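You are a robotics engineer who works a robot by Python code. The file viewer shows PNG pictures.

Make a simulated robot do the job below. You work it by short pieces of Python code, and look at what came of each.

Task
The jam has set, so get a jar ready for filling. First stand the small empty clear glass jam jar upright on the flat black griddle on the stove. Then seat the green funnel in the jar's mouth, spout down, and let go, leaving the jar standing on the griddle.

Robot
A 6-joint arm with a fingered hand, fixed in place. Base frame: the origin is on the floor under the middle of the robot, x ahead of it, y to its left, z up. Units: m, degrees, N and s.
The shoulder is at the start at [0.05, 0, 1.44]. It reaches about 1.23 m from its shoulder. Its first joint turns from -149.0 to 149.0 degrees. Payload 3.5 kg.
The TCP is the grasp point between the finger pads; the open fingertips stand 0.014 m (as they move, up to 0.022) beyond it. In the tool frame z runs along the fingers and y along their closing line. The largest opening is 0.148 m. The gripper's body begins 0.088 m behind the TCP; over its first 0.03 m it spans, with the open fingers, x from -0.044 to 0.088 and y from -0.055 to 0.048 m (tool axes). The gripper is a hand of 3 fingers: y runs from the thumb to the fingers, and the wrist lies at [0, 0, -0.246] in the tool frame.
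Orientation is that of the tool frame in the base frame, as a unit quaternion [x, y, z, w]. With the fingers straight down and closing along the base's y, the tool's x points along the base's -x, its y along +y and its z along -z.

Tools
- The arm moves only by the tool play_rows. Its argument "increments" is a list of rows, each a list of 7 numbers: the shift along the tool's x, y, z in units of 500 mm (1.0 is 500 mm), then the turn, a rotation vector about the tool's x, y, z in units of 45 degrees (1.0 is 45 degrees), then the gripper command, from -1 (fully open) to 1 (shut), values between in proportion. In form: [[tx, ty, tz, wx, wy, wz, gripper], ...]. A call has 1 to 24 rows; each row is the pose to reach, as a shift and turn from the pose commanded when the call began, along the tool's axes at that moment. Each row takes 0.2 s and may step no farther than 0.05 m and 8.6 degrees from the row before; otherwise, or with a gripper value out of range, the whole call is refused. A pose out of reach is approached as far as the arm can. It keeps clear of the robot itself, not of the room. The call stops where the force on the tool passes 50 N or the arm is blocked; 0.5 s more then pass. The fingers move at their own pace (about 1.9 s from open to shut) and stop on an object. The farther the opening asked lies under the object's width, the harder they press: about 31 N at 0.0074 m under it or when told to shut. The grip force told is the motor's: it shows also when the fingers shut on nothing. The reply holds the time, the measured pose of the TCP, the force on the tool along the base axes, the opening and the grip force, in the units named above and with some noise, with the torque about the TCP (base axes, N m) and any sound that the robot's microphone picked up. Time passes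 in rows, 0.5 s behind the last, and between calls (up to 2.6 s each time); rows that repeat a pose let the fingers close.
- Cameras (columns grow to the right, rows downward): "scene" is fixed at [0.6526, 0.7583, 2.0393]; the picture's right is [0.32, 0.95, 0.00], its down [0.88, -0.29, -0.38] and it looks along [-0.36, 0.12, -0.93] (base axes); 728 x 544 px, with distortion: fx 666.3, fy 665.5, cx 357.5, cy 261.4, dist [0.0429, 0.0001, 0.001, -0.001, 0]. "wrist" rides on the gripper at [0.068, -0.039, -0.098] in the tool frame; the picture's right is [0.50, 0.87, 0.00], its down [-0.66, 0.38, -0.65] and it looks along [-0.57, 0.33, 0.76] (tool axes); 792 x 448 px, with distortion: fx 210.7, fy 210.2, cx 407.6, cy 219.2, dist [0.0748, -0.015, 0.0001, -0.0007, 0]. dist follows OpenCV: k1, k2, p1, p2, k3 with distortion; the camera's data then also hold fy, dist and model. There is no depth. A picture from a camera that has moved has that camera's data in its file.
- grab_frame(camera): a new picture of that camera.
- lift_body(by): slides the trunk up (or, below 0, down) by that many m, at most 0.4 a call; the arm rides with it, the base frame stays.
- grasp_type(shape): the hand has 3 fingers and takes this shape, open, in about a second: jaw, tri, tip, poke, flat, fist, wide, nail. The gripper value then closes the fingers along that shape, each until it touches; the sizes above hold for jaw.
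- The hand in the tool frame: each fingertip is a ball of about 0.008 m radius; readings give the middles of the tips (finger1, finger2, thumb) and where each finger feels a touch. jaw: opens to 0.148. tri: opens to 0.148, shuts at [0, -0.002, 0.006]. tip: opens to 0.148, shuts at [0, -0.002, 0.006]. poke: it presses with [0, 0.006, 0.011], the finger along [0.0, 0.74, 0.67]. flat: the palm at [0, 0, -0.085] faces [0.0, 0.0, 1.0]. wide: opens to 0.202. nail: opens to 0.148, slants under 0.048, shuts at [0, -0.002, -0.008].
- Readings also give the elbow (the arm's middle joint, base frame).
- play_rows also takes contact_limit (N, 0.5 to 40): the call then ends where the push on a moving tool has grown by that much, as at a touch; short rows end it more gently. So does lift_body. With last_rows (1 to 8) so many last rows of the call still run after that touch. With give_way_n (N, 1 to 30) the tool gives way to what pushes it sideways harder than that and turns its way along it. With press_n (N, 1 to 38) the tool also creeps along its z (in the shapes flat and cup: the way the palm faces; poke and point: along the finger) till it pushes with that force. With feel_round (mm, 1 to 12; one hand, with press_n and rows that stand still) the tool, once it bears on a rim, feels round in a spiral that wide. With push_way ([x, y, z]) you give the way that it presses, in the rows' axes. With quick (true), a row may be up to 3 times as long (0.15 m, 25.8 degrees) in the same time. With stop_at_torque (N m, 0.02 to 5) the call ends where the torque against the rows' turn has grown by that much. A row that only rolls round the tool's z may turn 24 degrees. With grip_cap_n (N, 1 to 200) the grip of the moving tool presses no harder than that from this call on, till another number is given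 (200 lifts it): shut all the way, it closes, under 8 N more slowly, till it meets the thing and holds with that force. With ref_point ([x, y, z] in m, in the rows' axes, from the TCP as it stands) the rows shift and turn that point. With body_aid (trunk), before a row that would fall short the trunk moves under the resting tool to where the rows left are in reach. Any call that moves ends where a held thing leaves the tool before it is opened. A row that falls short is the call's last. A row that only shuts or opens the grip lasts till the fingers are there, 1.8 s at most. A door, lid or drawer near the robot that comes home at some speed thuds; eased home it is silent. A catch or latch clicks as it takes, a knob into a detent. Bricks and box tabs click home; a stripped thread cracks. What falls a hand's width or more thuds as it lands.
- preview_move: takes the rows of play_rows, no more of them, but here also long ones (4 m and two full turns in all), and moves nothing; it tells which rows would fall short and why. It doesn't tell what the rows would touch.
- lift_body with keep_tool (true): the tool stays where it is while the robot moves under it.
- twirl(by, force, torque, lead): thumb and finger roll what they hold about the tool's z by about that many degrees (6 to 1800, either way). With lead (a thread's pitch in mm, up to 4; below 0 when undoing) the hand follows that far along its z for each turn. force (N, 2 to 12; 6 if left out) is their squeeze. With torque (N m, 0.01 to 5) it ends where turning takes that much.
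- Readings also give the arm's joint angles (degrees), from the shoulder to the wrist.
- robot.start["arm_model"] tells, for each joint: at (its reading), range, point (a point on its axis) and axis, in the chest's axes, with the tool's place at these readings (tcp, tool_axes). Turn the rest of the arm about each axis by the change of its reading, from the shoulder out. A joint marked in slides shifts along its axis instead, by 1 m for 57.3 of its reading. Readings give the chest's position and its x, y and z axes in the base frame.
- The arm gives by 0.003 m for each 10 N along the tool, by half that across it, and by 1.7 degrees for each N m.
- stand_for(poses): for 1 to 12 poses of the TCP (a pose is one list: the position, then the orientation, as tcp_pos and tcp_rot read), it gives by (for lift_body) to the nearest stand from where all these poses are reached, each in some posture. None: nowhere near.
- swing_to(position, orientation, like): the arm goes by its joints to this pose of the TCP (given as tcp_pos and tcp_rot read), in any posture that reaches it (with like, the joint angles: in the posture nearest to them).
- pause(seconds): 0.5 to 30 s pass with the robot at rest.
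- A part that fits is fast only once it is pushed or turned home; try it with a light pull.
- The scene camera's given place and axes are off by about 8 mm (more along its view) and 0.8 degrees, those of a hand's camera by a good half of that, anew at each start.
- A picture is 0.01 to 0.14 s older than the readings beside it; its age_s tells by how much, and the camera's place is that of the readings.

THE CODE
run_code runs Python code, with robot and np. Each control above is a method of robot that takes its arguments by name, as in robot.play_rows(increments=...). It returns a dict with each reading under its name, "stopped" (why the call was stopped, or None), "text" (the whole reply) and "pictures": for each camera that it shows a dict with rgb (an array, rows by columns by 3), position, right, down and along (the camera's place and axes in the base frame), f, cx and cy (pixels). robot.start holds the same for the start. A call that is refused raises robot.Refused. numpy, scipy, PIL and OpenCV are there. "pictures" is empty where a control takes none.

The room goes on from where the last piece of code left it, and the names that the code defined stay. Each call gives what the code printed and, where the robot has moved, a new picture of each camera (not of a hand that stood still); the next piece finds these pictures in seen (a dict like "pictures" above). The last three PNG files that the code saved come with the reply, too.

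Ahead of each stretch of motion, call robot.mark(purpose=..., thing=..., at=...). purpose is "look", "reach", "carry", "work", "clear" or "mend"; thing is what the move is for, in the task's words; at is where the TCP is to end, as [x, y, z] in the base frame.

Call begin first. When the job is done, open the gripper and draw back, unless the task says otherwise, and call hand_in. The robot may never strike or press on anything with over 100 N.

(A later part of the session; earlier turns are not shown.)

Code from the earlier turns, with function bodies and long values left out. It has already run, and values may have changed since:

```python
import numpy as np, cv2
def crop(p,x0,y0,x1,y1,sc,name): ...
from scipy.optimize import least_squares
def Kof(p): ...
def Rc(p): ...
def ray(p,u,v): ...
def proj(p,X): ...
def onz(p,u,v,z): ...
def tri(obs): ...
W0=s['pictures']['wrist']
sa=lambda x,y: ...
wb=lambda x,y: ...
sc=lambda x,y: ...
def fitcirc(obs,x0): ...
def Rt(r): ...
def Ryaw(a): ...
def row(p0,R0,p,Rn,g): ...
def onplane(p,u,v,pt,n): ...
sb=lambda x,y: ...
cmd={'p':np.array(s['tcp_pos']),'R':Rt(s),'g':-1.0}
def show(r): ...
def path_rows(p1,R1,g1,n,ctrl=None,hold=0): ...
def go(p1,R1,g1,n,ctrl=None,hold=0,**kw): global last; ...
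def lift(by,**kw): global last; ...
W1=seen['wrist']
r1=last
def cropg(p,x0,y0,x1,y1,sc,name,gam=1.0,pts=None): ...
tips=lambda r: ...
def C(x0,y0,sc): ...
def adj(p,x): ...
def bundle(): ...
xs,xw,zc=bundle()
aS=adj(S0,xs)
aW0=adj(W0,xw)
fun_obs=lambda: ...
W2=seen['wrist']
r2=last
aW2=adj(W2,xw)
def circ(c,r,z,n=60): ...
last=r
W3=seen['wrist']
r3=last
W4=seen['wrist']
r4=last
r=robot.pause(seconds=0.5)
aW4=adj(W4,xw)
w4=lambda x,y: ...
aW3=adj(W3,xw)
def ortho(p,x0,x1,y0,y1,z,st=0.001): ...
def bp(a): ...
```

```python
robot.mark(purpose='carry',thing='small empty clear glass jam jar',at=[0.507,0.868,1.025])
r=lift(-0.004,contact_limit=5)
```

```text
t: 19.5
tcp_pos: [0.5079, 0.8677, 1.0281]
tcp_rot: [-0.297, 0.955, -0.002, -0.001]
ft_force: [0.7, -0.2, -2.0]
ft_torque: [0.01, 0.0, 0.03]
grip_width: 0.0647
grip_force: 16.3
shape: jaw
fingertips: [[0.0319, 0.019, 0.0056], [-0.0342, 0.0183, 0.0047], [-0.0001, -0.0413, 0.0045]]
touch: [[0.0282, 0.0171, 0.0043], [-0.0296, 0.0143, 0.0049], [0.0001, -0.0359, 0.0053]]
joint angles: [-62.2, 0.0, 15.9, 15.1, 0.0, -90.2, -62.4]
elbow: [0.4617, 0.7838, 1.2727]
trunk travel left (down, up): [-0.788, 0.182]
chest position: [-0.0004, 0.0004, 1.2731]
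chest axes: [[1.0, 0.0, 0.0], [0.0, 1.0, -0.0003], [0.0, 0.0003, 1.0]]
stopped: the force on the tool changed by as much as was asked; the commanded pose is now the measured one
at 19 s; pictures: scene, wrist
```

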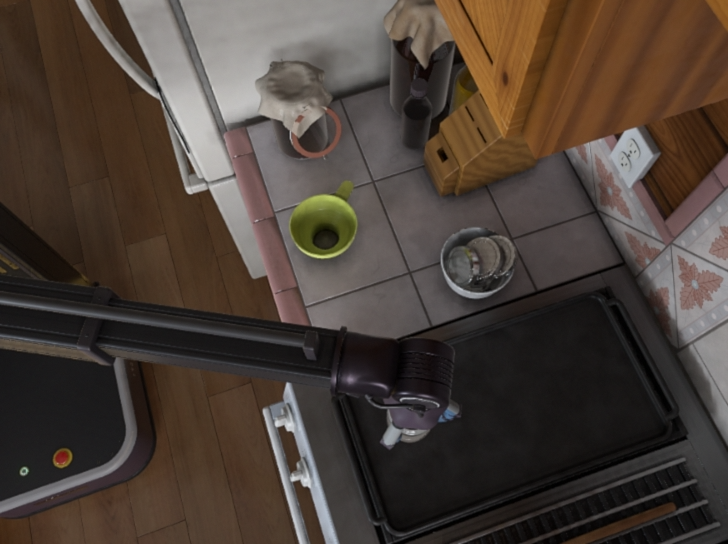

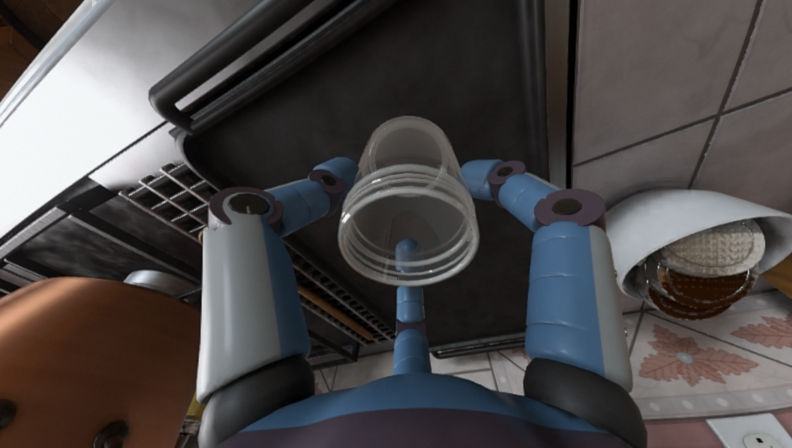

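```python
robot.mark(purpose='clear',thing='small empty clear glass jam jar',at=[0.508,0.868,1.093])
r=robot.play_rows(increments=[[0,0,0,0,0,0,0.05],[0,0,0,0,0,0,-0.5]]);last=r;cmd['g']=-0.5;show(r)
if r['grip_width']>0.09:
    r=lift(0.065)
```

```text
t: 21.2
tcp_pos: [0.5077, 0.8677, 1.0284]
tcp_rot: [-0.297, 0.955, -0.002, -0.001]
ft_force: [-0.4, 0.4, 0.4]
mean force: [-0.14, -0.1, -0.14]
ft_torque: [0.0, 0.0, -0.01]
grip_width: 0.1073
grip_force: 0.0
shape: jaw
fingertips: [[0.0553, 0.0322, 0.0055], [-0.0545, 0.0314, 0.0057], [0.0001, -0.0645, 0.0059]]
joint angles: [-62.2, 0.0, 15.9, 15.1, 0.0, -90.2, -62.4]
elbow: [0.4609, 0.7783, 1.2732]
joints allow a turn about the tool's z of: [230.0, -110.0]
trunk travel left (down, up): [-0.788, 0.182]
chest position: [-0.0004, 0.0003, 1.2732]
chest axes: [[1.0, 0.0, 0.0], [0.0, 1.0, -0.0002], [0.0, 0.0002, 1.0]]
t: 22.5
tcp_pos: [0.5083, 0.8678, 1.0922]
tcp_rot: [-0.297, 0.955, -0.002, -0.001]
ft_force: [0.0, -0.4, -0.8]
ft_torque: [0.05, -0.04, 0.03]
grip_width: 0.1073
grip_force: 0.0
shape: jaw
fingertips: [[0.0553, 0.0322, 0.0055], [-0.0545, 0.0314, 0.0057], [0.0001, -0.0645, 0.0059]]
joint angles: [-62.2, 0.0, 15.9, 15.1, 0.0, -90.2, -62.4]
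elbow: [0.4595, 0.7799, 1.3366]
trunk travel left (down, up): [-0.853, 0.117]
chest position: [0.0002, -0.0007, 1.3384]
chest axes: [[1.0, 0.0, 0.0], [0.0, 1.0, -0.0002], [0.0, 0.0002, 1.0]]
at 23 s; pictures: scene, wrist
```

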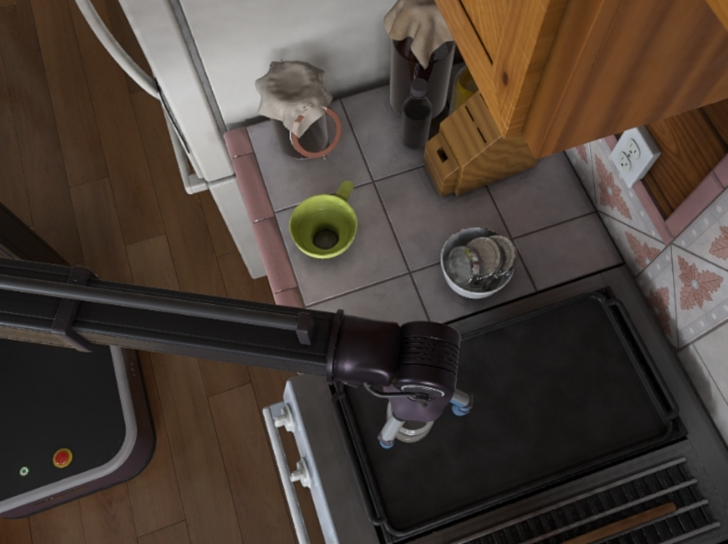

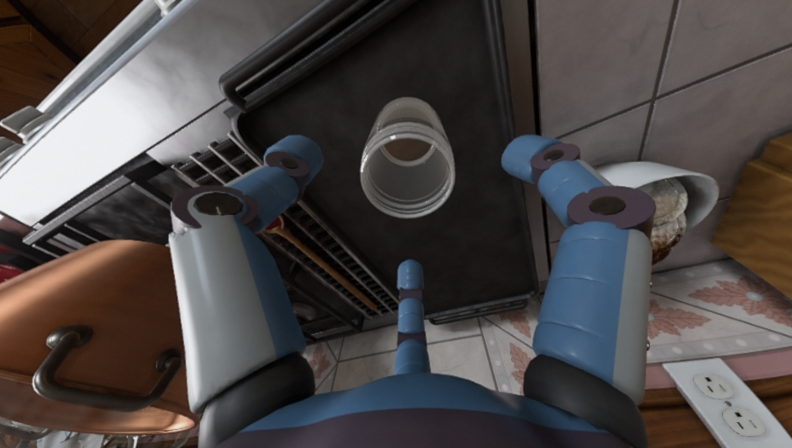

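```python
W5=seen['wrist'];S5=seen['scene'];r5=last;aW5=adj(W5,xw)
cropg(W5,345,90,475,230,8,'a.png',0.8,np.r_[proj(aW5,circ([.5087,.8668],.0342,1.055)),proj(aW5,circ([.5087,.8668],.035,.957))])
print('lid tip',tri([(aS,*sb(560,700)),(aW0,480+178/4,130+497/4)]))
for z in (1.0,1.03,1.06,1.1): print(z,[onz(aS,*sb(*q),z).round(3) for q in [(410,585),(380,620),(175,440)]])
cropg(S5,270,165,380,275,8,'b.png',0.9,np.r_[proj(aS,circ([.1449,.8394],.061,.9884)),proj(aS,circ([.1449,.8394],.023,.914,24))])
cropg(W0,430,230,530,300,10,'c.png',0.9,np.r_[proj(aW0,circ([.1449,.8394],.061,.9884)),proj(aW0,circ([.1449,.8394],.025,.914,24)),proj(aW0,circ([.1449,.8394],.026,.936,24))])
```

```text
lid tip (array([0.02327244, 0.8776158 , 1.00100442]), [0.0048, 0.0048])
1.0 [array([-0.036,  0.85 ,  1.   ]), array([-0.027,  0.837,  1.   ]), array([-0.112,  0.796,  1.   ])]
1.03 [array([-0.017,  0.847,  1.03 ]), array([-0.008,  0.835,  1.03 ]), array([-0.09 ,  0.794,  1.03 ])]
1.06 [array([0.003, 0.844, 1.06 ]), array([0.011, 0.833, 1.06 ]), array([-0.069,  0.793,  1.06 ])]
1.1 [array([0.029, 0.841, 1.1  ]), array([0.037, 0.829, 1.1  ]), array([-0.04 ,  0.792,  1.1  ])]
at 23 s; pictures: a.png, b.png, c.png
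```

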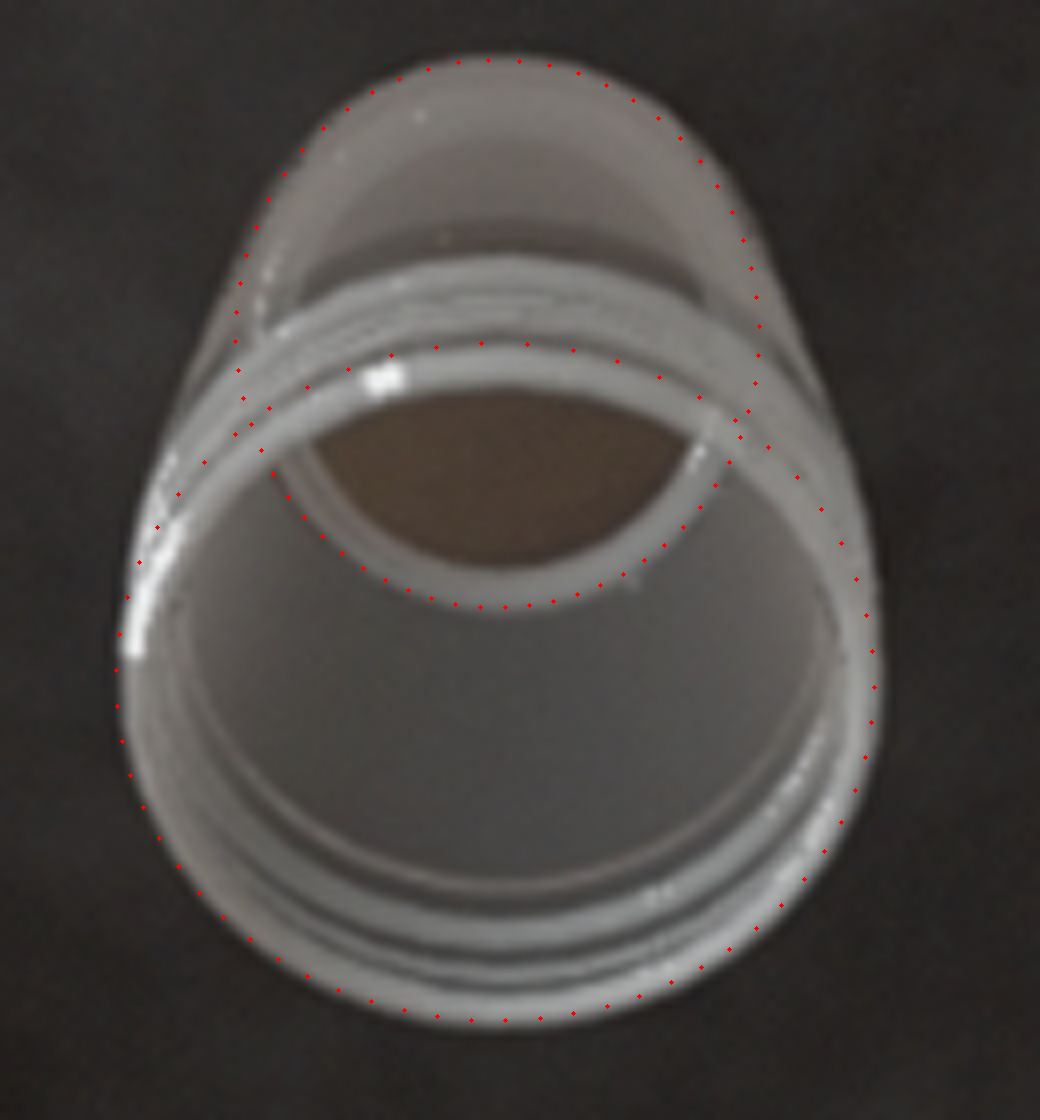

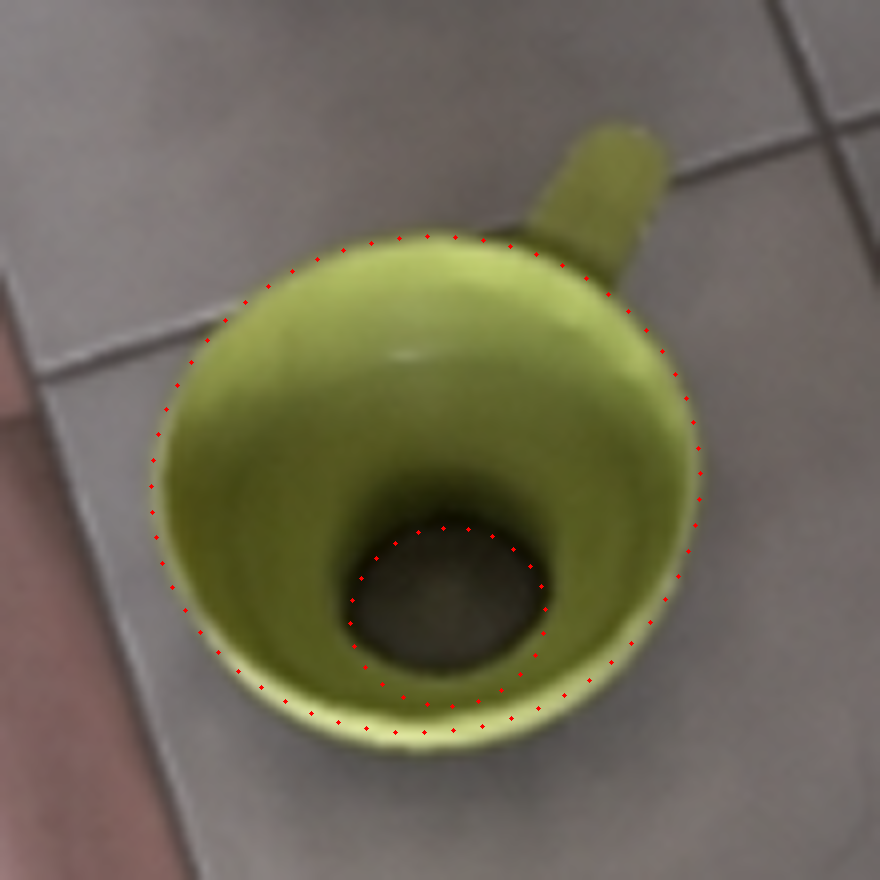

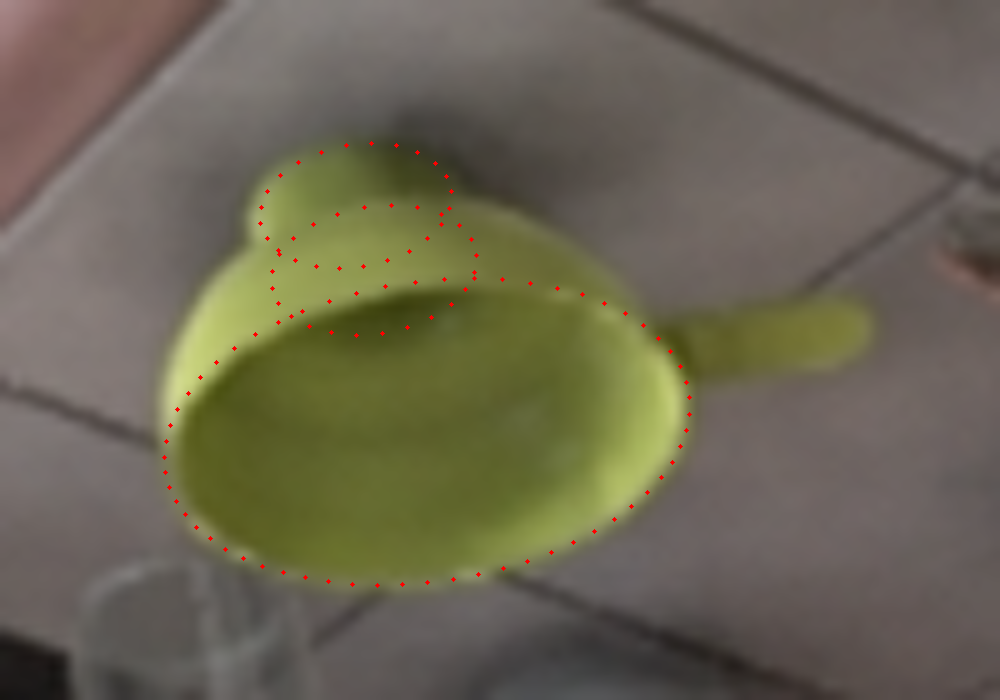

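```python
JAR=np.array([.5085,.867,1.055])
robot.mark(purpose='reach',thing='green funnel',at=[0.145,0.839,0.984])
r=go([0.145,0.8394,cmd['p'][2]],Ryaw(35),-1.0,13)
W6=robot.grab_frame(camera='wrist')['pictures']['wrist'];r6=last;aW6=adj(W6,xw)
cropg(W6,290,70,530,260,5,'a.png',0.9,np.r_[proj(aW6,circ([.1449,.8394],.061,.9884)),proj(aW6,circ([.1449,.8394],.025,.914,24))])
```

```text
t: 25.7
tcp_pos: [0.1464, 0.842, 1.0915]
tcp_rot: [-0.297, 0.955, -0.002, -0.001]
ft_force: [0.4, 0.3, 0.4]
ft_torque: [0.02, 0.01, 0.01]
grip_width: 0.1474
grip_force: 0.1
shape: jaw
fingertips: [[0.0711, 0.0408, 0.0063], [-0.0713, 0.042, 0.0059], [-0.0001, -0.082, 0.0063]]
joint angles: [-83.5, 0.0, 12.0, 11.3, 0.1, -90.2, -41.1]
elbow: [0.1352, 0.7416, 1.3358]
joints allow a turn about the tool's z of: [210.0, -130.0]
trunk travel left (down, up): [-0.853, 0.117]
chest position: [0.0002, -0.0008, 1.3383]
chest axes: [[1.0, 0.0, 0.0], [0.0, 1.0, -0.0002], [0.0, 0.0002, 1.0]]
at 26 s; pictures: scene, wrist, a.png
```

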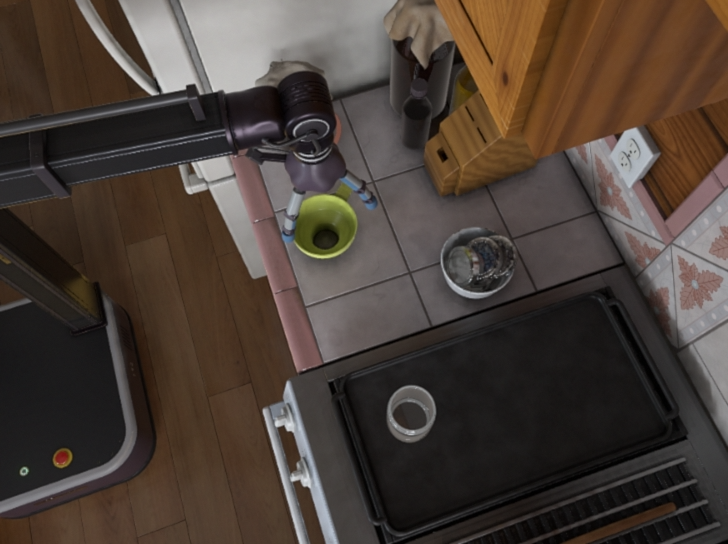

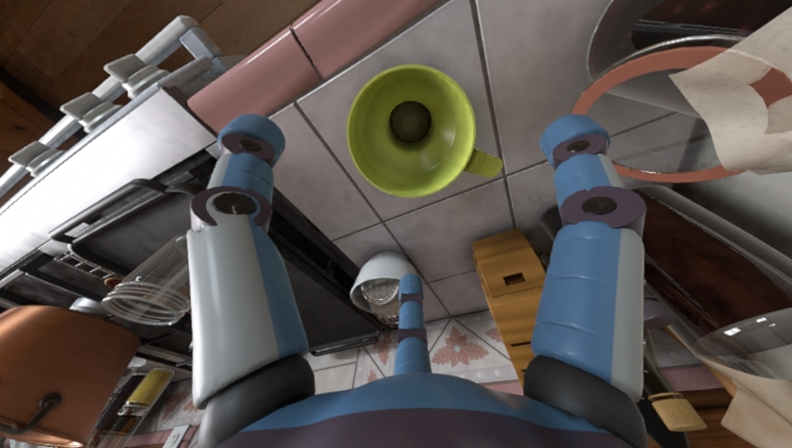

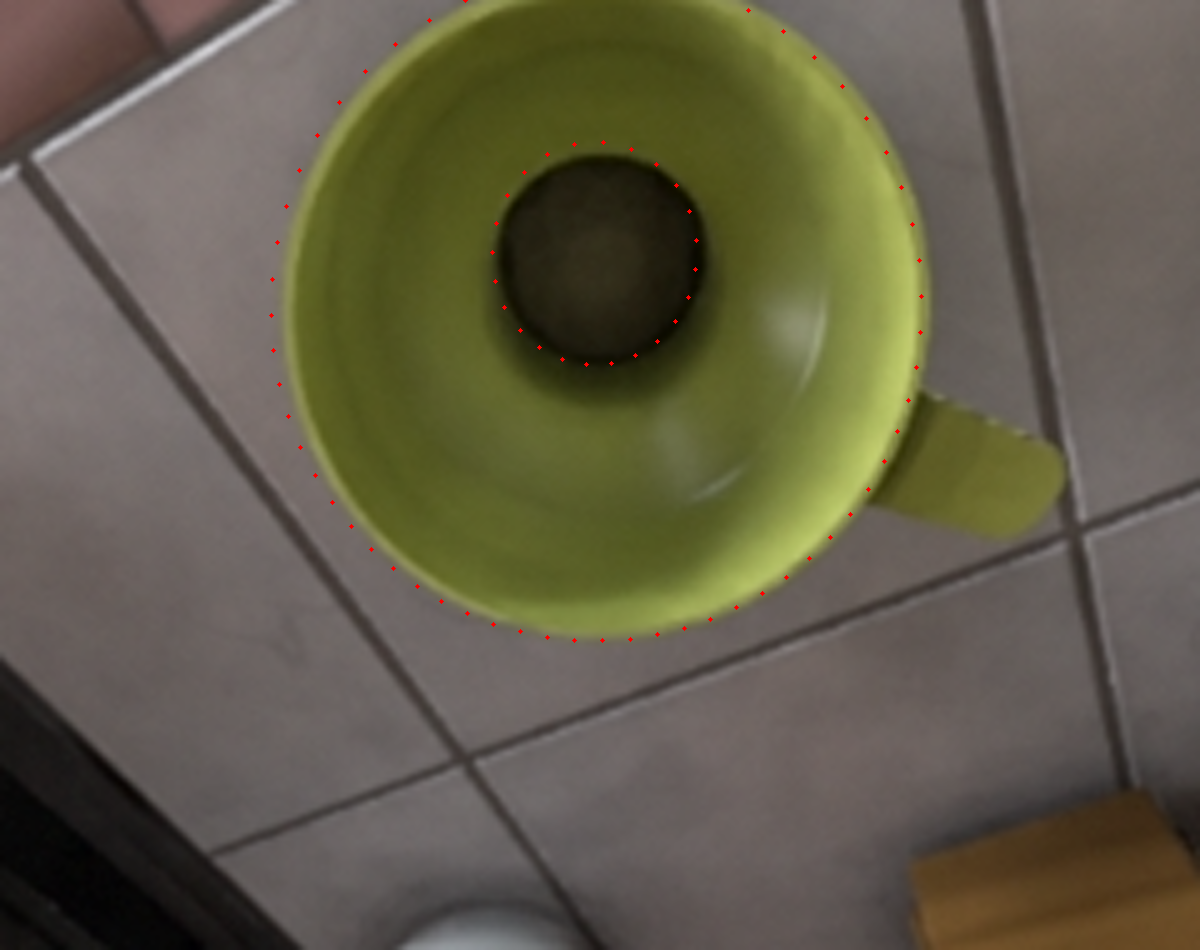

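```python
W6=seen['wrist'];S6=seen['scene'];aW6=adj(W6,xw)
print(W6['position'],W6['age_s'])
def green_edge(p,box):
    x0,y0,x1,y1=box;im=cv2.resize(p['rgb'][y0:y1,x0:x1],None,fx=4,fy=4,interpolation=cv2.INTER_CUBIC).astype(float)
    m=((im[...,1]-im[...,2])/(im[...,1]+8)>0.2)&(im[...,1]>im[...,0]*0.97)
    cs,_=cv2.findContours(m.astype(np.uint8),cv2.RETR_EXTERNAL,cv2.CHAIN_APPROX_NONE);c=max(cs,key=len)[:,0]
    return np.array([C(x0,y0,4)(*q) for q in c])
e=green_edge(W6,(330,50,520,210));e=e[e[:,0]<462][::30]
ob=fun_obs()+[(aW6,e)]
print(fitcirc(ob,[.145,.839,.988,.06]))
for z in (.984,.988):
    P=np.array([onz(aW6,u,v,z) for u,v in e]);o=least_squares(lambda x:np.hypot(P[:,0]-x[0],P[:,1]-x[1])-x[2],[.145,.84,.06]);print(z,o.x.round(4),o.fun.std())
for q in [(573,112),(590,85),(620,65),(660,52),(670,75),(610,170)]:
    print(q,[onz(aW6,*q,z).round(3) for z in (.99,1.02,1.05)])
print('lid tip 3 views',tri([(aS,*sb(560,700)),(aW0,480+178/4,130+497/4),(aW6,574,120)]))
cropg(W6,540,0,792,220,4,'a.png',0.9)
```

```text
[0.1109 0.7702 1.1903] 0.031
(array([0.1435, 0.8403, 0.9866, 0.0613]), 0.54)
0.984 [0.1437 0.8414 0.0622] 0.00017620971178783525
0.988 [0.1431 0.84   0.061 ] 0.00017280850586109668
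(573, 112) [array([0.008, 0.875, 0.99 ]), array([0.024, 0.86 , 1.02 ]), array([0.04 , 0.844, 1.05 ])]
(590, 85) [array([-0.002,  0.86 ,  0.99 ]), array([0.015, 0.846, 1.02 ]), array([0.032, 0.833, 1.05 ])]
(620, 65) [array([-0.021,  0.855,  0.99 ]), array([-1.00e-03,  8.42e-01,  1.02e+00]), array([0.019, 0.829, 1.05 ])]
(660, 52) [array([-0.044,  0.859,  0.99 ]), array([-0.021,  0.846,  1.02 ]), array([0.003, 0.832, 1.05 ])]
(670, 75) [array([-0.054,  0.879,  0.99 ]), array([-0.029,  0.863,  1.02 ]), array([-0.004,  0.846,  1.05 ])]
(610, 170) [array([-0.025,  0.951,  0.99 ]), array([-0.004,  0.924,  1.02 ]), array([0.016, 0.897, 1.05 ])]
lid tip 3 views (array([0.02031057, 0.87546948, 1.00340772]), [0.0051, 0.0064, 0.0054])
at 26 s; pictures: a.png
```

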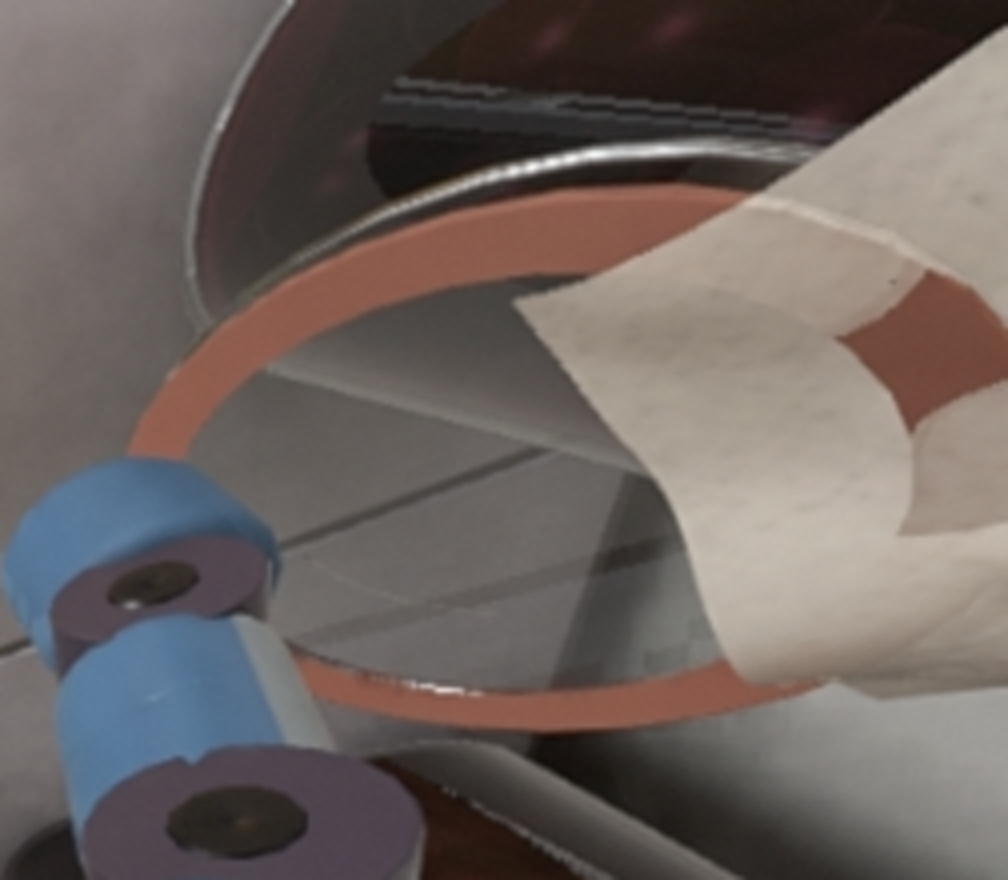

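```python
robot.mark(purpose='reach',thing='green funnel',at=[0.144,0.840,0.982])
r=lift(0.9825-1.0925)
```

```text
t: 27.5
tcp_pos: [0.1464, 0.8428, 0.9822]
tcp_rot: [-0.297, 0.955, -0.002, -0.001]
ft_force: [0.6, -1.2, -1.0]
ft_torque: [-0.03, -0.05, -0.04]
grip_width: 0.1474
grip_force: 0.0
shape: jaw
fingertips: [[0.0711, 0.0408, 0.0063], [-0.0713, 0.042, 0.0059], [-0.0001, -0.082, 0.0063]]
joint angles: [-83.5, 0.0, 12.0, 11.3, 0.1, -90.2, -41.1]
elbow: [0.1341, 0.745, 1.2295]
trunk travel left (down, up): [-0.743, 0.227]
chest position: [-0.001, 0.0014, 1.2277]
chest axes: [[1.0, 0.0, 0.0], [0.0, 1.0, -0.0001], [0.0, 0.0001, 1.0]]
at 27 s; pictures: scene, wrist
```

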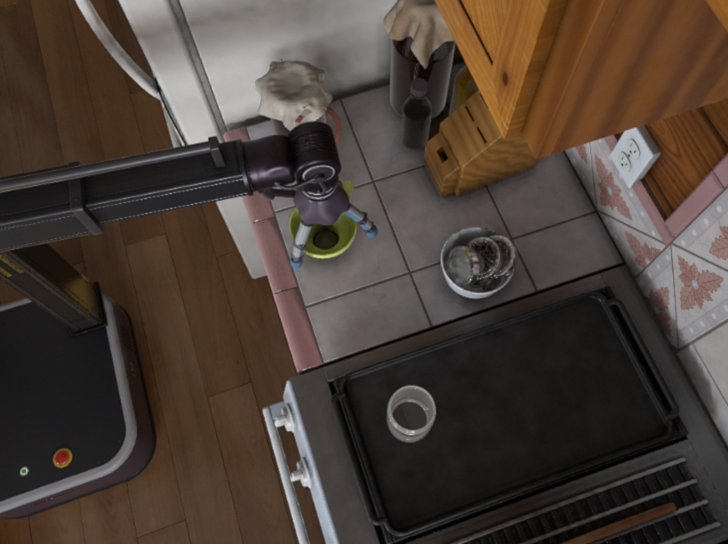

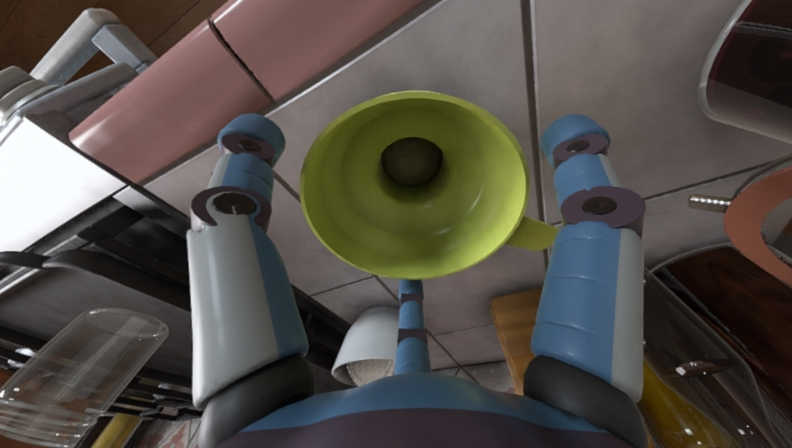

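```python
W7=seen['wrist'];r7=last;aW7=adj(W7,xw)
e7=green_edge(W7,(290,80,570,290));e7=e7[(e7[:,0]<500)&(e7[:,1]>110)|((e7[:,0]>=500)&(e7[:,1]<205)&(e7[:,1]>110))][::40]
print(fitcirc([(aW7,e7),(aW6,e)],[.145,.839,.988,.06]),fitcirc([(aW7,e7)],[.145,.839,.988,.06]))
for z in (.984,.9866,.989):
    P=np.array([onz(aW7,u,v,z) for u,v in e7]);o=least_squares(lambda x:np.hypot(P[:,0]-x[0],P[:,1]-x[1])-x[2],[.145,.84,.06]);print(z,o.x.round(4),o.fun.std())
print(W7['position'],np.array(r7['tcp_pos'])+Rt(r7).apply([0.068,-0.039,-0.098]))
cropg(W7,200,70,620,320,3,'a.png',0.9,np.r_[proj(aW7,circ([.1435,.8403],.0613,.9866)),proj(aW7,tips(r7))])
```

```text
(array([0.1431, 0.8404, 0.9876, 0.0609]), 0.51) (array([0.131 , 0.812 , 1.0254, 0.0361]), 0.34)
0.984 [0.1444 0.8434 0.0633] 0.00029509497978864
0.9866 [0.1436 0.8414 0.0616] 0.00028712229524365315
0.989 [0.1428 0.8396 0.06  ] 0.00027976289412518765
[0.1112 0.7715 1.0793] [0.11258283 0.77254657 1.08053542]
at 27 s; pictures: a.png
```

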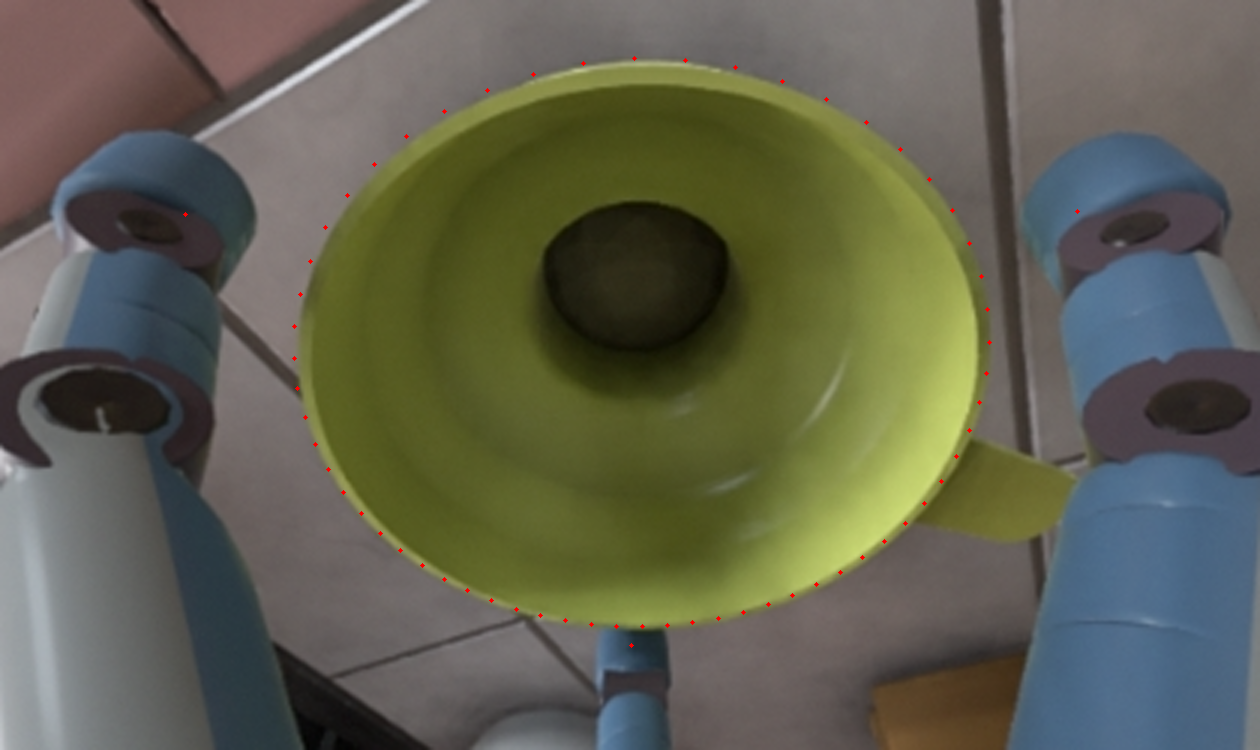

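```python
robot.mark(purpose='reach',thing='green funnel',at=[0.143,0.841,0.982])
p0=cmd['p'].copy();p1=p0+[-0.0027,0,0]
rows=[row(p0,cmd['R'],p1,cmd['R'],-0.9),row(p0,cmd['R'],p1,cmd['R'],-0.72),row(p0,cmd['R'],p1,cmd['R'],-0.4),row(p0,cmd['R'],p1,cmd['R'],-0.4)]
r=robot.play_rows(increments=rows,grip_cap_n=8);last=r;cmd.update(p=p1,g=-0.4);show(r)
```

```text
t: 29.9
tcp_pos: [0.1437, 0.8421, 0.9807]
tcp_rot: [-0.297, 0.955, -0.002, -0.001]
ft_force: [1.1, -0.2, 0.8]
mean force: [0.05, 0.04, -0.01]
ft_torque: [0.02, 0.02, 0.0]
grip_width: 0.111
grip_force: 8.4
shape: jaw
fingertips: [[0.0542, 0.0308, 0.0061], [-0.0533, 0.0311, 0.0058], [0.0008, -0.0643, 0.0069]]
touch: [[0.0491, 0.0285, 0.0064], [-0.0474, 0.0274, 0.0044], [0.0002, -0.0589, -0.004]]
joint angles: [-83.6, 0.0, 12.0, 11.3, 0.1, -90.1, -41.0]
elbow: [0.1335, 0.7444, 1.2282]
joints allow a turn about the tool's z of: [210.0, -130.0]
trunk travel left (down, up): [-0.743, 0.227]
chest position: [-0.001, 0.0015, 1.2276]
chest axes: [[1.0, 0.0, 0.0001], [0.0, 1.0, -0.0002], [-0.0001, 0.0002, 1.0]]
at 30 s; pictures: scene, wrist
```

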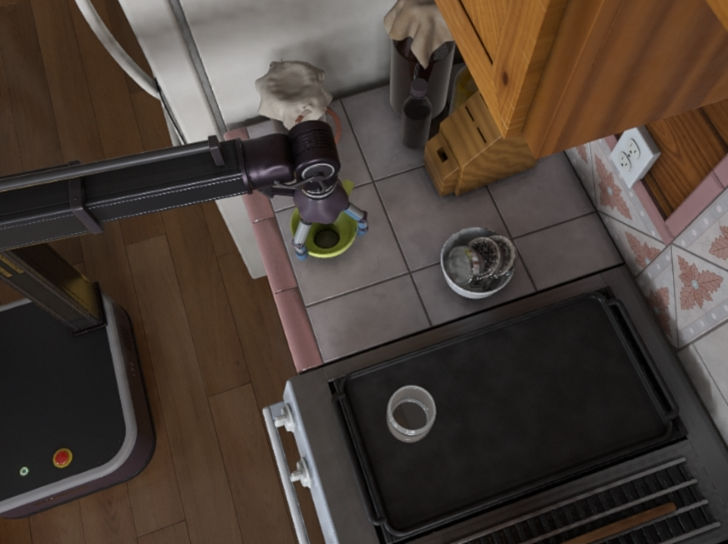

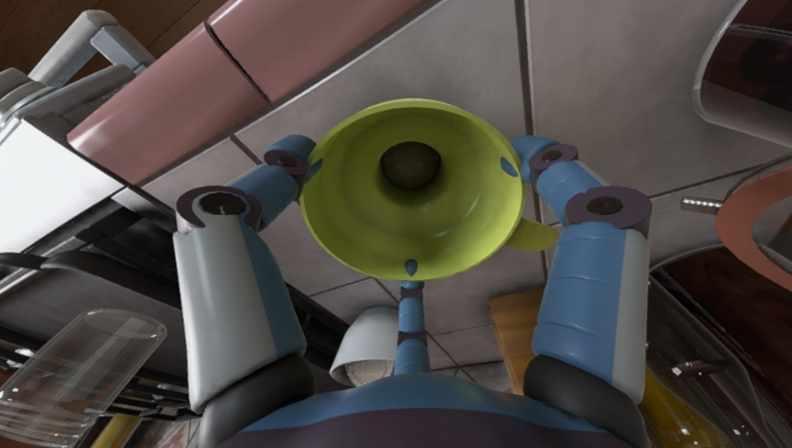

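```python
W8=seen['wrist'];r8=last
robot.mark(purpose='carry',thing='green funnel',at=[0.5085,0.867,1.095])
r=lift(0.165)
```

```text
t: 32.3
tcp_pos: [0.1436, 0.842, 1.1471]
tcp_rot: [-0.297, 0.955, -0.002, -0.001]
ft_force: [-0.1, 0.1, -0.8]
ft_torque: [-0.02, 0.01, 0.06]
grip_width: 0.1106
grip_force: 8.4
shape: jaw
fingertips: [[0.0542, 0.0308, 0.0061], [-0.0533, 0.0311, 0.0058], [0.0008, -0.0643, 0.0069]]
touch: [[0.0505, 0.0283, 0.0061], [-0.0486, 0.0286, 0.0057], [-0.0003, -0.0592, -0.0045]]
joint angles: [-83.6, 0.0, 12.0, 11.3, 0.1, -90.2, -41.0]
elbow: [0.1362, 0.7433, 1.393]
trunk travel left (down, up): [-0.908, 0.062]
chest position: [-0.0005, 0.0002, 1.3929]
chest axes: [[1.0, 0.0, 0.0001], [0.0, 1.0, -0.0002], [-0.0001, 0.0002, 1.0]]
at 32 s; pictures: scene, wrist
```

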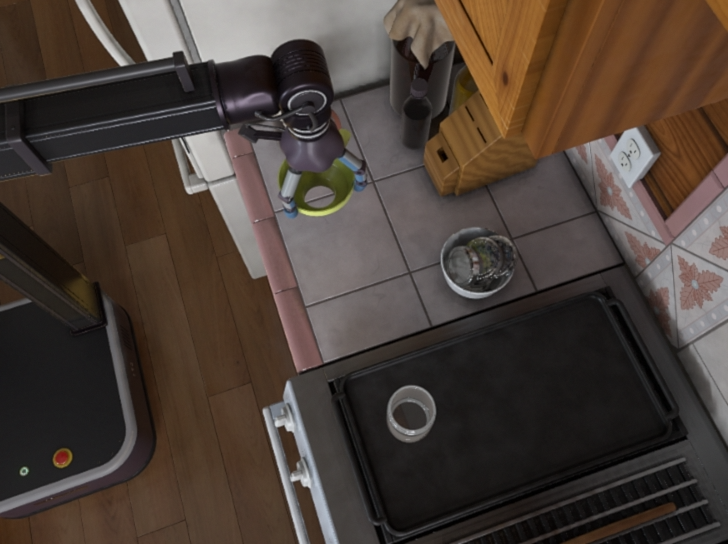

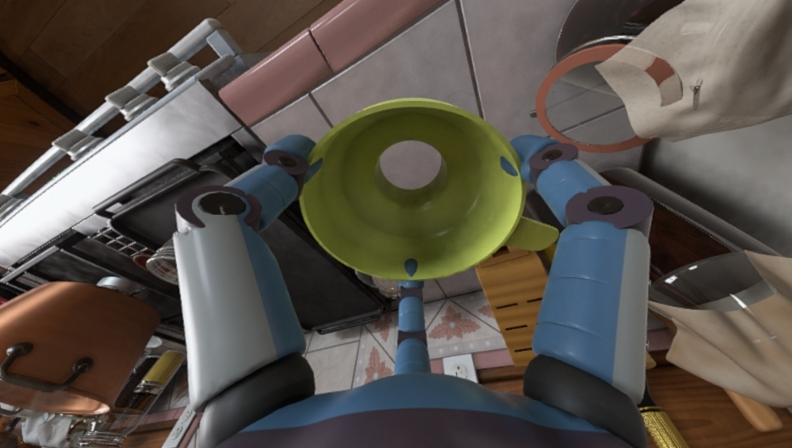

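```python
W9=seen['wrist'];r9=last;aW9=adj(W9,xw)
tcp9=np.array(W9['position'])-Rt(r9).apply([0.068,-0.039,-0.098])
off=np.mean([np.array(W['position'])-np.array(r['tcp_pos']) for W,r in [(W1,r1),(W2,r2),(W3,r3),(W4,r4),(W5,r5),(W7,r7),(W8,r8),(W9,r9)]],0);print('cam-tcp',off.round(4))
tcp9=np.array(W9['position'])-off;print(tcp9.round(4))
im=cv2.resize(W9['rgb'][125:205,365:460],None,fx=8,fy=8,interpolation=cv2.INTER_CUBIC).astype(float)
m=((im[...,1]-im[...,2])/(im[...,1]+8)<0.2).astype(np.uint8)
cs,_=cv2.findContours(m,cv2.RETR_EXTERNAL,cv2.CHAIN_APPROX_NONE);h=np.array([C(365,125,8)(*q) for q in max(cs,key=len)[:,0]])
lo=h[h[:,1]>163][::15]
zs=tcp9[2]-(0.9815-0.914)
def cfit(p,pts,z):
    P=np.array([onz(p,u,v,z) for u,v in pts]);o=least_squares(lambda x:np.hypot(P[:,0]-x[0],P[:,1]-x[1])-x[2],[*P[:,:2].mean(0),.03]);return o.x,o.fun.std()
for dz in (-.002,0,.002):
    c,sd=cfit(aW9,lo,zs+dz);print('spout',dz,(c[:2]-tcp9[:2]).round(4),c[2].round(4),round(sd,5))
e9=green_edge(W9,(290,80,570,290));e9=e9[(e9[:,1]>190)&(e9[:,0]<495)&(e9[:,0]>290)&((e9[:,1]<262)|(abs(e9[:,0]-411)>25))|((e9[:,1]<135)&(e9[:,1]>112))][::25]
for z in (.004,.006,.008):
    c,sd=cfit(aW9,e9,tcp9[2]+z);print('rim',z,(c[:2]-tcp9[:2]).round(4),c[2].round(4),round(sd,5))
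# same spout edge while it stood on the counter, before the grip
im=cv2.resize(W7['rgb'][125:205,365:460],None,fx=8,fy=8,interpolation=cv2.INTER_CUBIC)
cropg(W9,290,80,570,290,4,'a.png',0.9,np.r_[lo,e9])
cropg(seen['scene'],370,370,455,455,10,'b.png',0.8,proj(aS,circ(JAR,.0342,1.055)))
```

```text
cam-tcp [-0.0342 -0.0707  0.0981]
[0.144  0.8427 1.1468]
spout -0.002 [-0.0002  0.0001] 0.0263 9e-05
spout 0 [-0.0006 -0.0007] 0.026 8e-05
spout 0.002 [-0.001  -0.0016] 0.0257 8e-05
rim 0.004 [0.0016 0.0018] 0.0624 0.00066
rim 0.006 [0.0009 0.0003] 0.0611 0.00065
rim 0.008 [ 0.0002 -0.0013] 0.0598 0.00064
at 32 s; pictures: a.png, b.png
```

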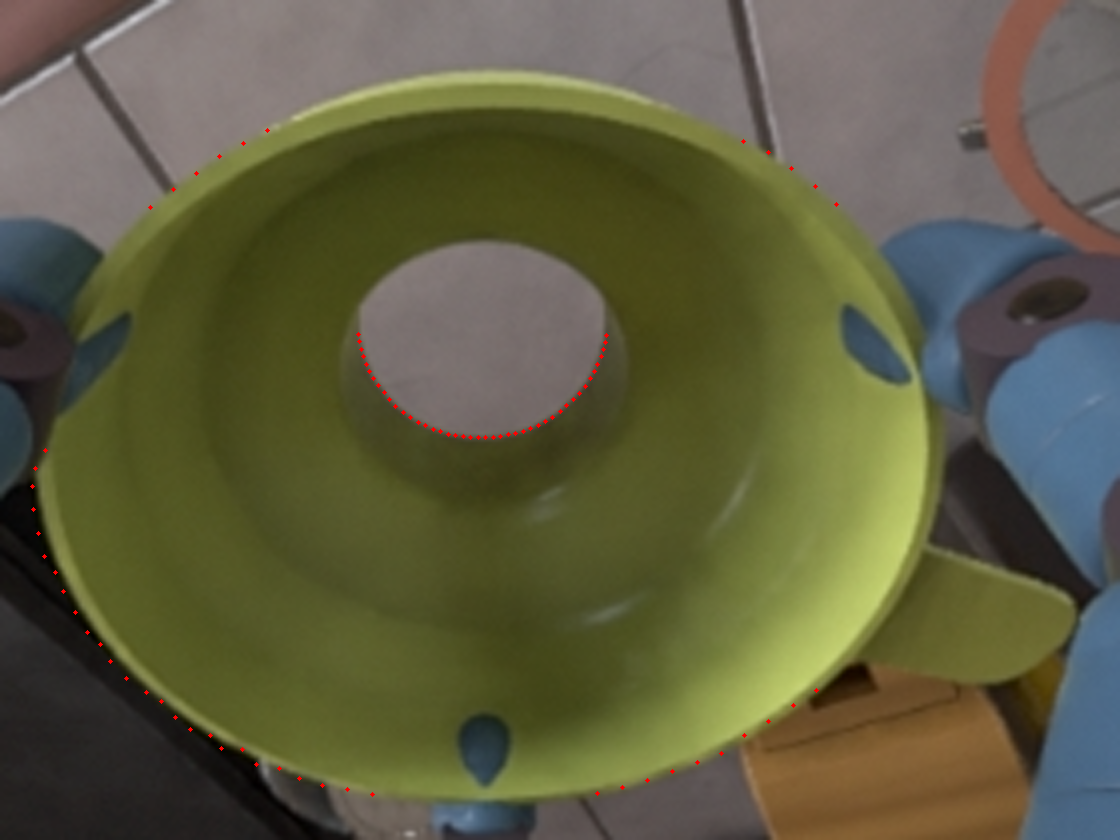

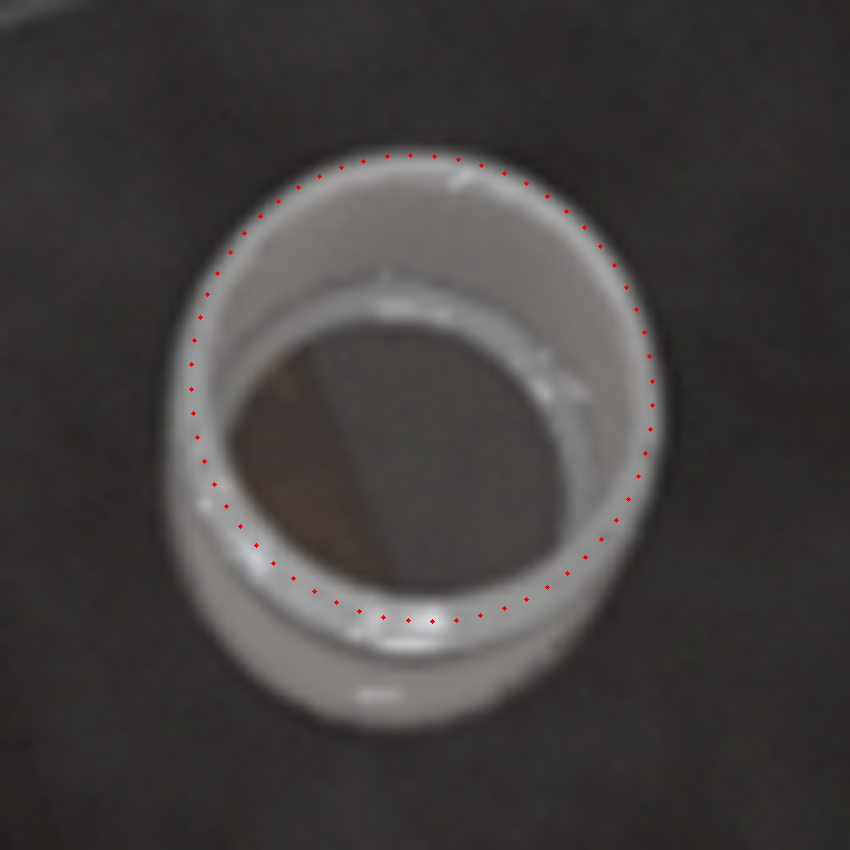

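```python
cmd['R']=Rt(r9);cmd['p']=np.array([0.1439,0.8424,1.147])
robot.mark(purpose='carry',thing='green funnel',at=[0.509,0.8677,1.095])
r=go([0.509,0.8677,1.147],cmd['R'],-0.4,15)
```

```text
t: 35.7
tcp_pos: [0.5073, 0.8675, 1.1459]
tcp_rot: [-0.297, 0.955, -0.001, -0.002]
ft_force: [0.7, 0.5, -0.1]
ft_torque: [-0.01, -0.01, 0.0]
grip_width: 0.11
grip_force: 7.9
shape: jaw
fingertips: [[0.0542, 0.0302, 0.0051], [-0.053, 0.0296, 0.0066], [-0.0004, -0.0646, 0.0065]]
touch: [[0.0486, 0.0269, 0.0058], [-0.0471, 0.027, 0.0052], [-0.0001, -0.0607, -0.0053]]
joint angles: [-62.2, 0.0, 15.8, 15.2, 0.1, -90.2, -62.4]
elbow: [0.46, 0.778, 1.3931]
joints allow a turn about the tool's z of: [230.0, -110.0]
trunk travel left (down, up): [-0.908, 0.062]
chest position: [-0.0004, 0.0002, 1.3928]
chest axes: [[1.0, 0.0, 0.0], [0.0, 1.0, -0.0002], [0.0, 0.0002, 1.0]]
at 36 s; pictures: scene, wrist
```

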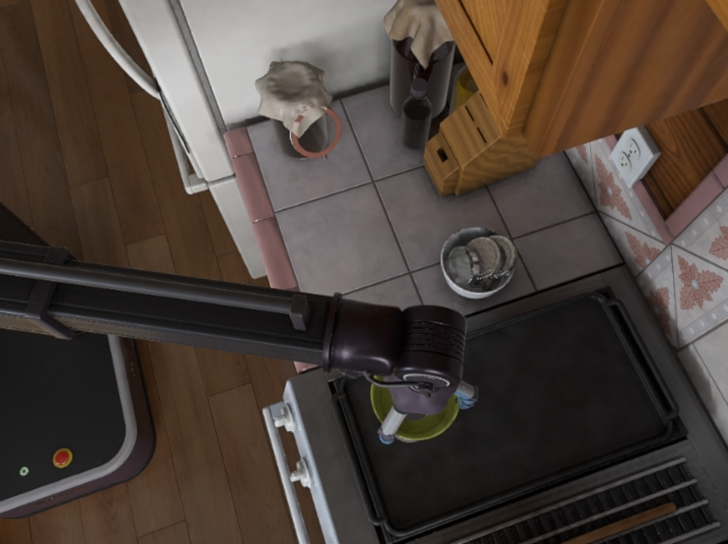

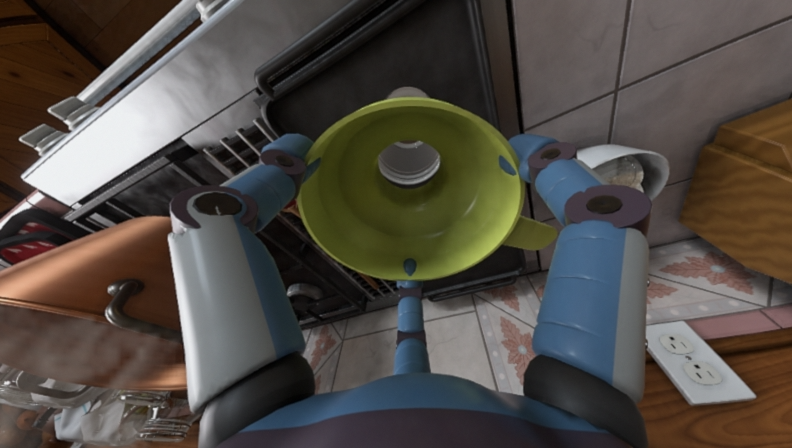

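```python
W10=seen['wrist'];r10=last;aW10=adj(W10,xw);tcp10=np.array(W10['position'])-off;print(tcp10.round(4))
def hole(W):
    im=cv2.resize(W['rgb'][125:205,365:460],None,fx=8,fy=8,interpolation=cv2.INTER_CUBIC).astype(float)
    m=((im[...,1]-im[...,2])/(im[...,1]+8)<0.2).astype(np.uint8)
    cs,_=cv2.findContours(m,cv2.RETR_EXTERNAL,cv2.CHAIN_APPROX_NONE);h=np.array([C(365,125,8)(*q) for q in max(cs,key=len)[:,0]])
    return h[h[:,1]>163][::15]
lo=hole(W10);c,sd=cfit(aW10,lo,tcp10[2]-.0675);print('spout',c.round(4),sd,'jar',JAR)
cropg(W10,360,80,460,200,9,'a.png',0.7,np.r_[proj(aW10,circ(JAR,.0342,1.055)),proj(aW10,circ(JAR,.035,.957)),lo])
```

```text
[0.508  0.8688 1.1479]
spout [0.5074 0.8652 0.0261] 0.00028622208618953114 jar [0.5085 0.867  1.055 ]
at 36 s; pictures: a.png
```

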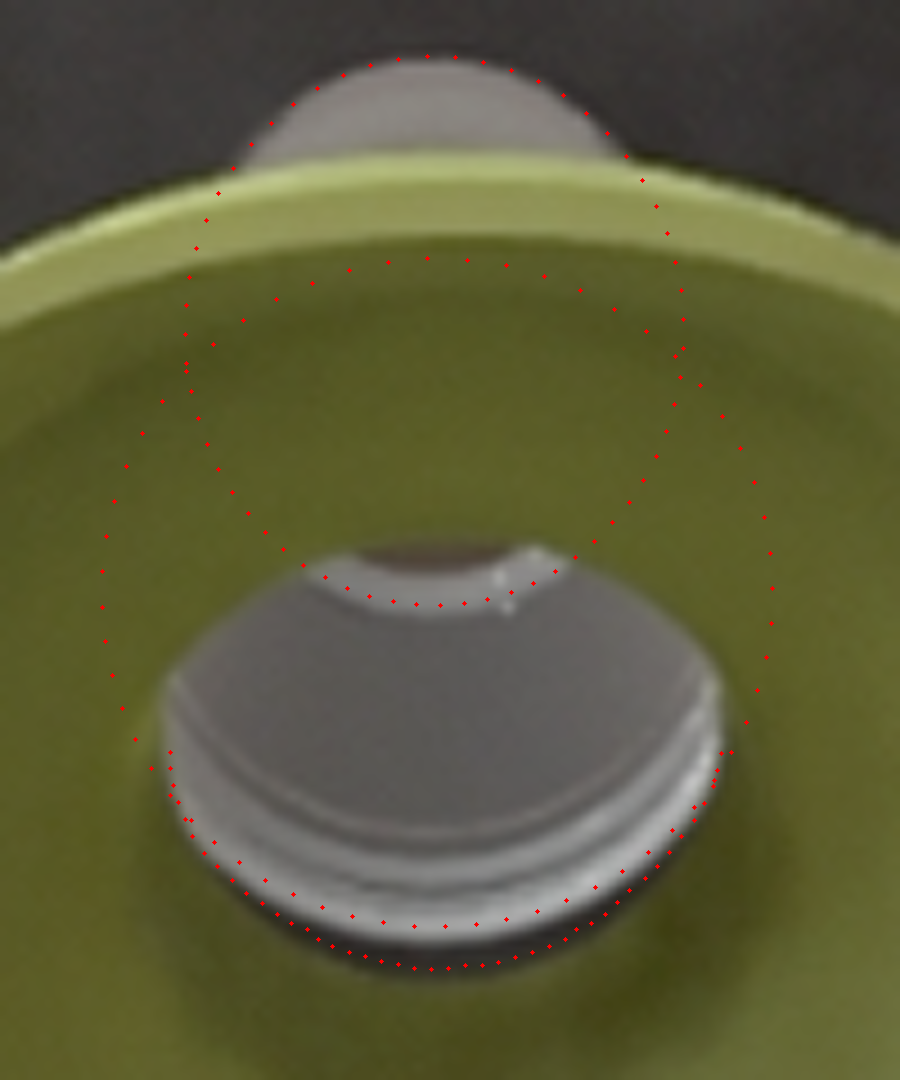

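```python
robot.mark(purpose='carry',thing='green funnel',at=[0.5085,0.868,1.095])
r=lift(-0.062,contact_limit=2.5)
```

```text
t: 39.5
tcp_pos: [0.5071, 0.8679, 1.0953]
tcp_rot: [-0.297, 0.955, -0.002, -0.001]
ft_force: [0.0, -0.4, -0.4]
ft_torque: [-0.01, 0.01, -0.05]
grip_width: 0.1086
grip_force: 7.9
shape: jaw
fingertips: [[0.0544, 0.029, 0.0058], [-0.0545, 0.0302, 0.0062], [-0.0007, -0.0639, 0.0057]]
touch: [[0.0485, 0.0261, 0.0052], [-0.0491, 0.0272, 0.0047], [0.0004, -0.0585, -0.0038]]
joint angles: [-62.2, 0.0, 15.8, 15.2, 0.1, -90.2, -62.4]
elbow: [0.4602, 0.7798, 1.3442]
trunk travel left (down, up): [-0.857, 0.113]
chest position: [0.0003, 0.0005, 1.3419]
chest axes: [[1.0, 0.0, -0.0001], [0.0, 1.0, -0.0004], [0.0001, 0.0004, 1.0]]
stopped: the force on the tool changed by as much as was asked; the commanded pose is now the measured one
at 39 s; pictures: scene, wrist
```

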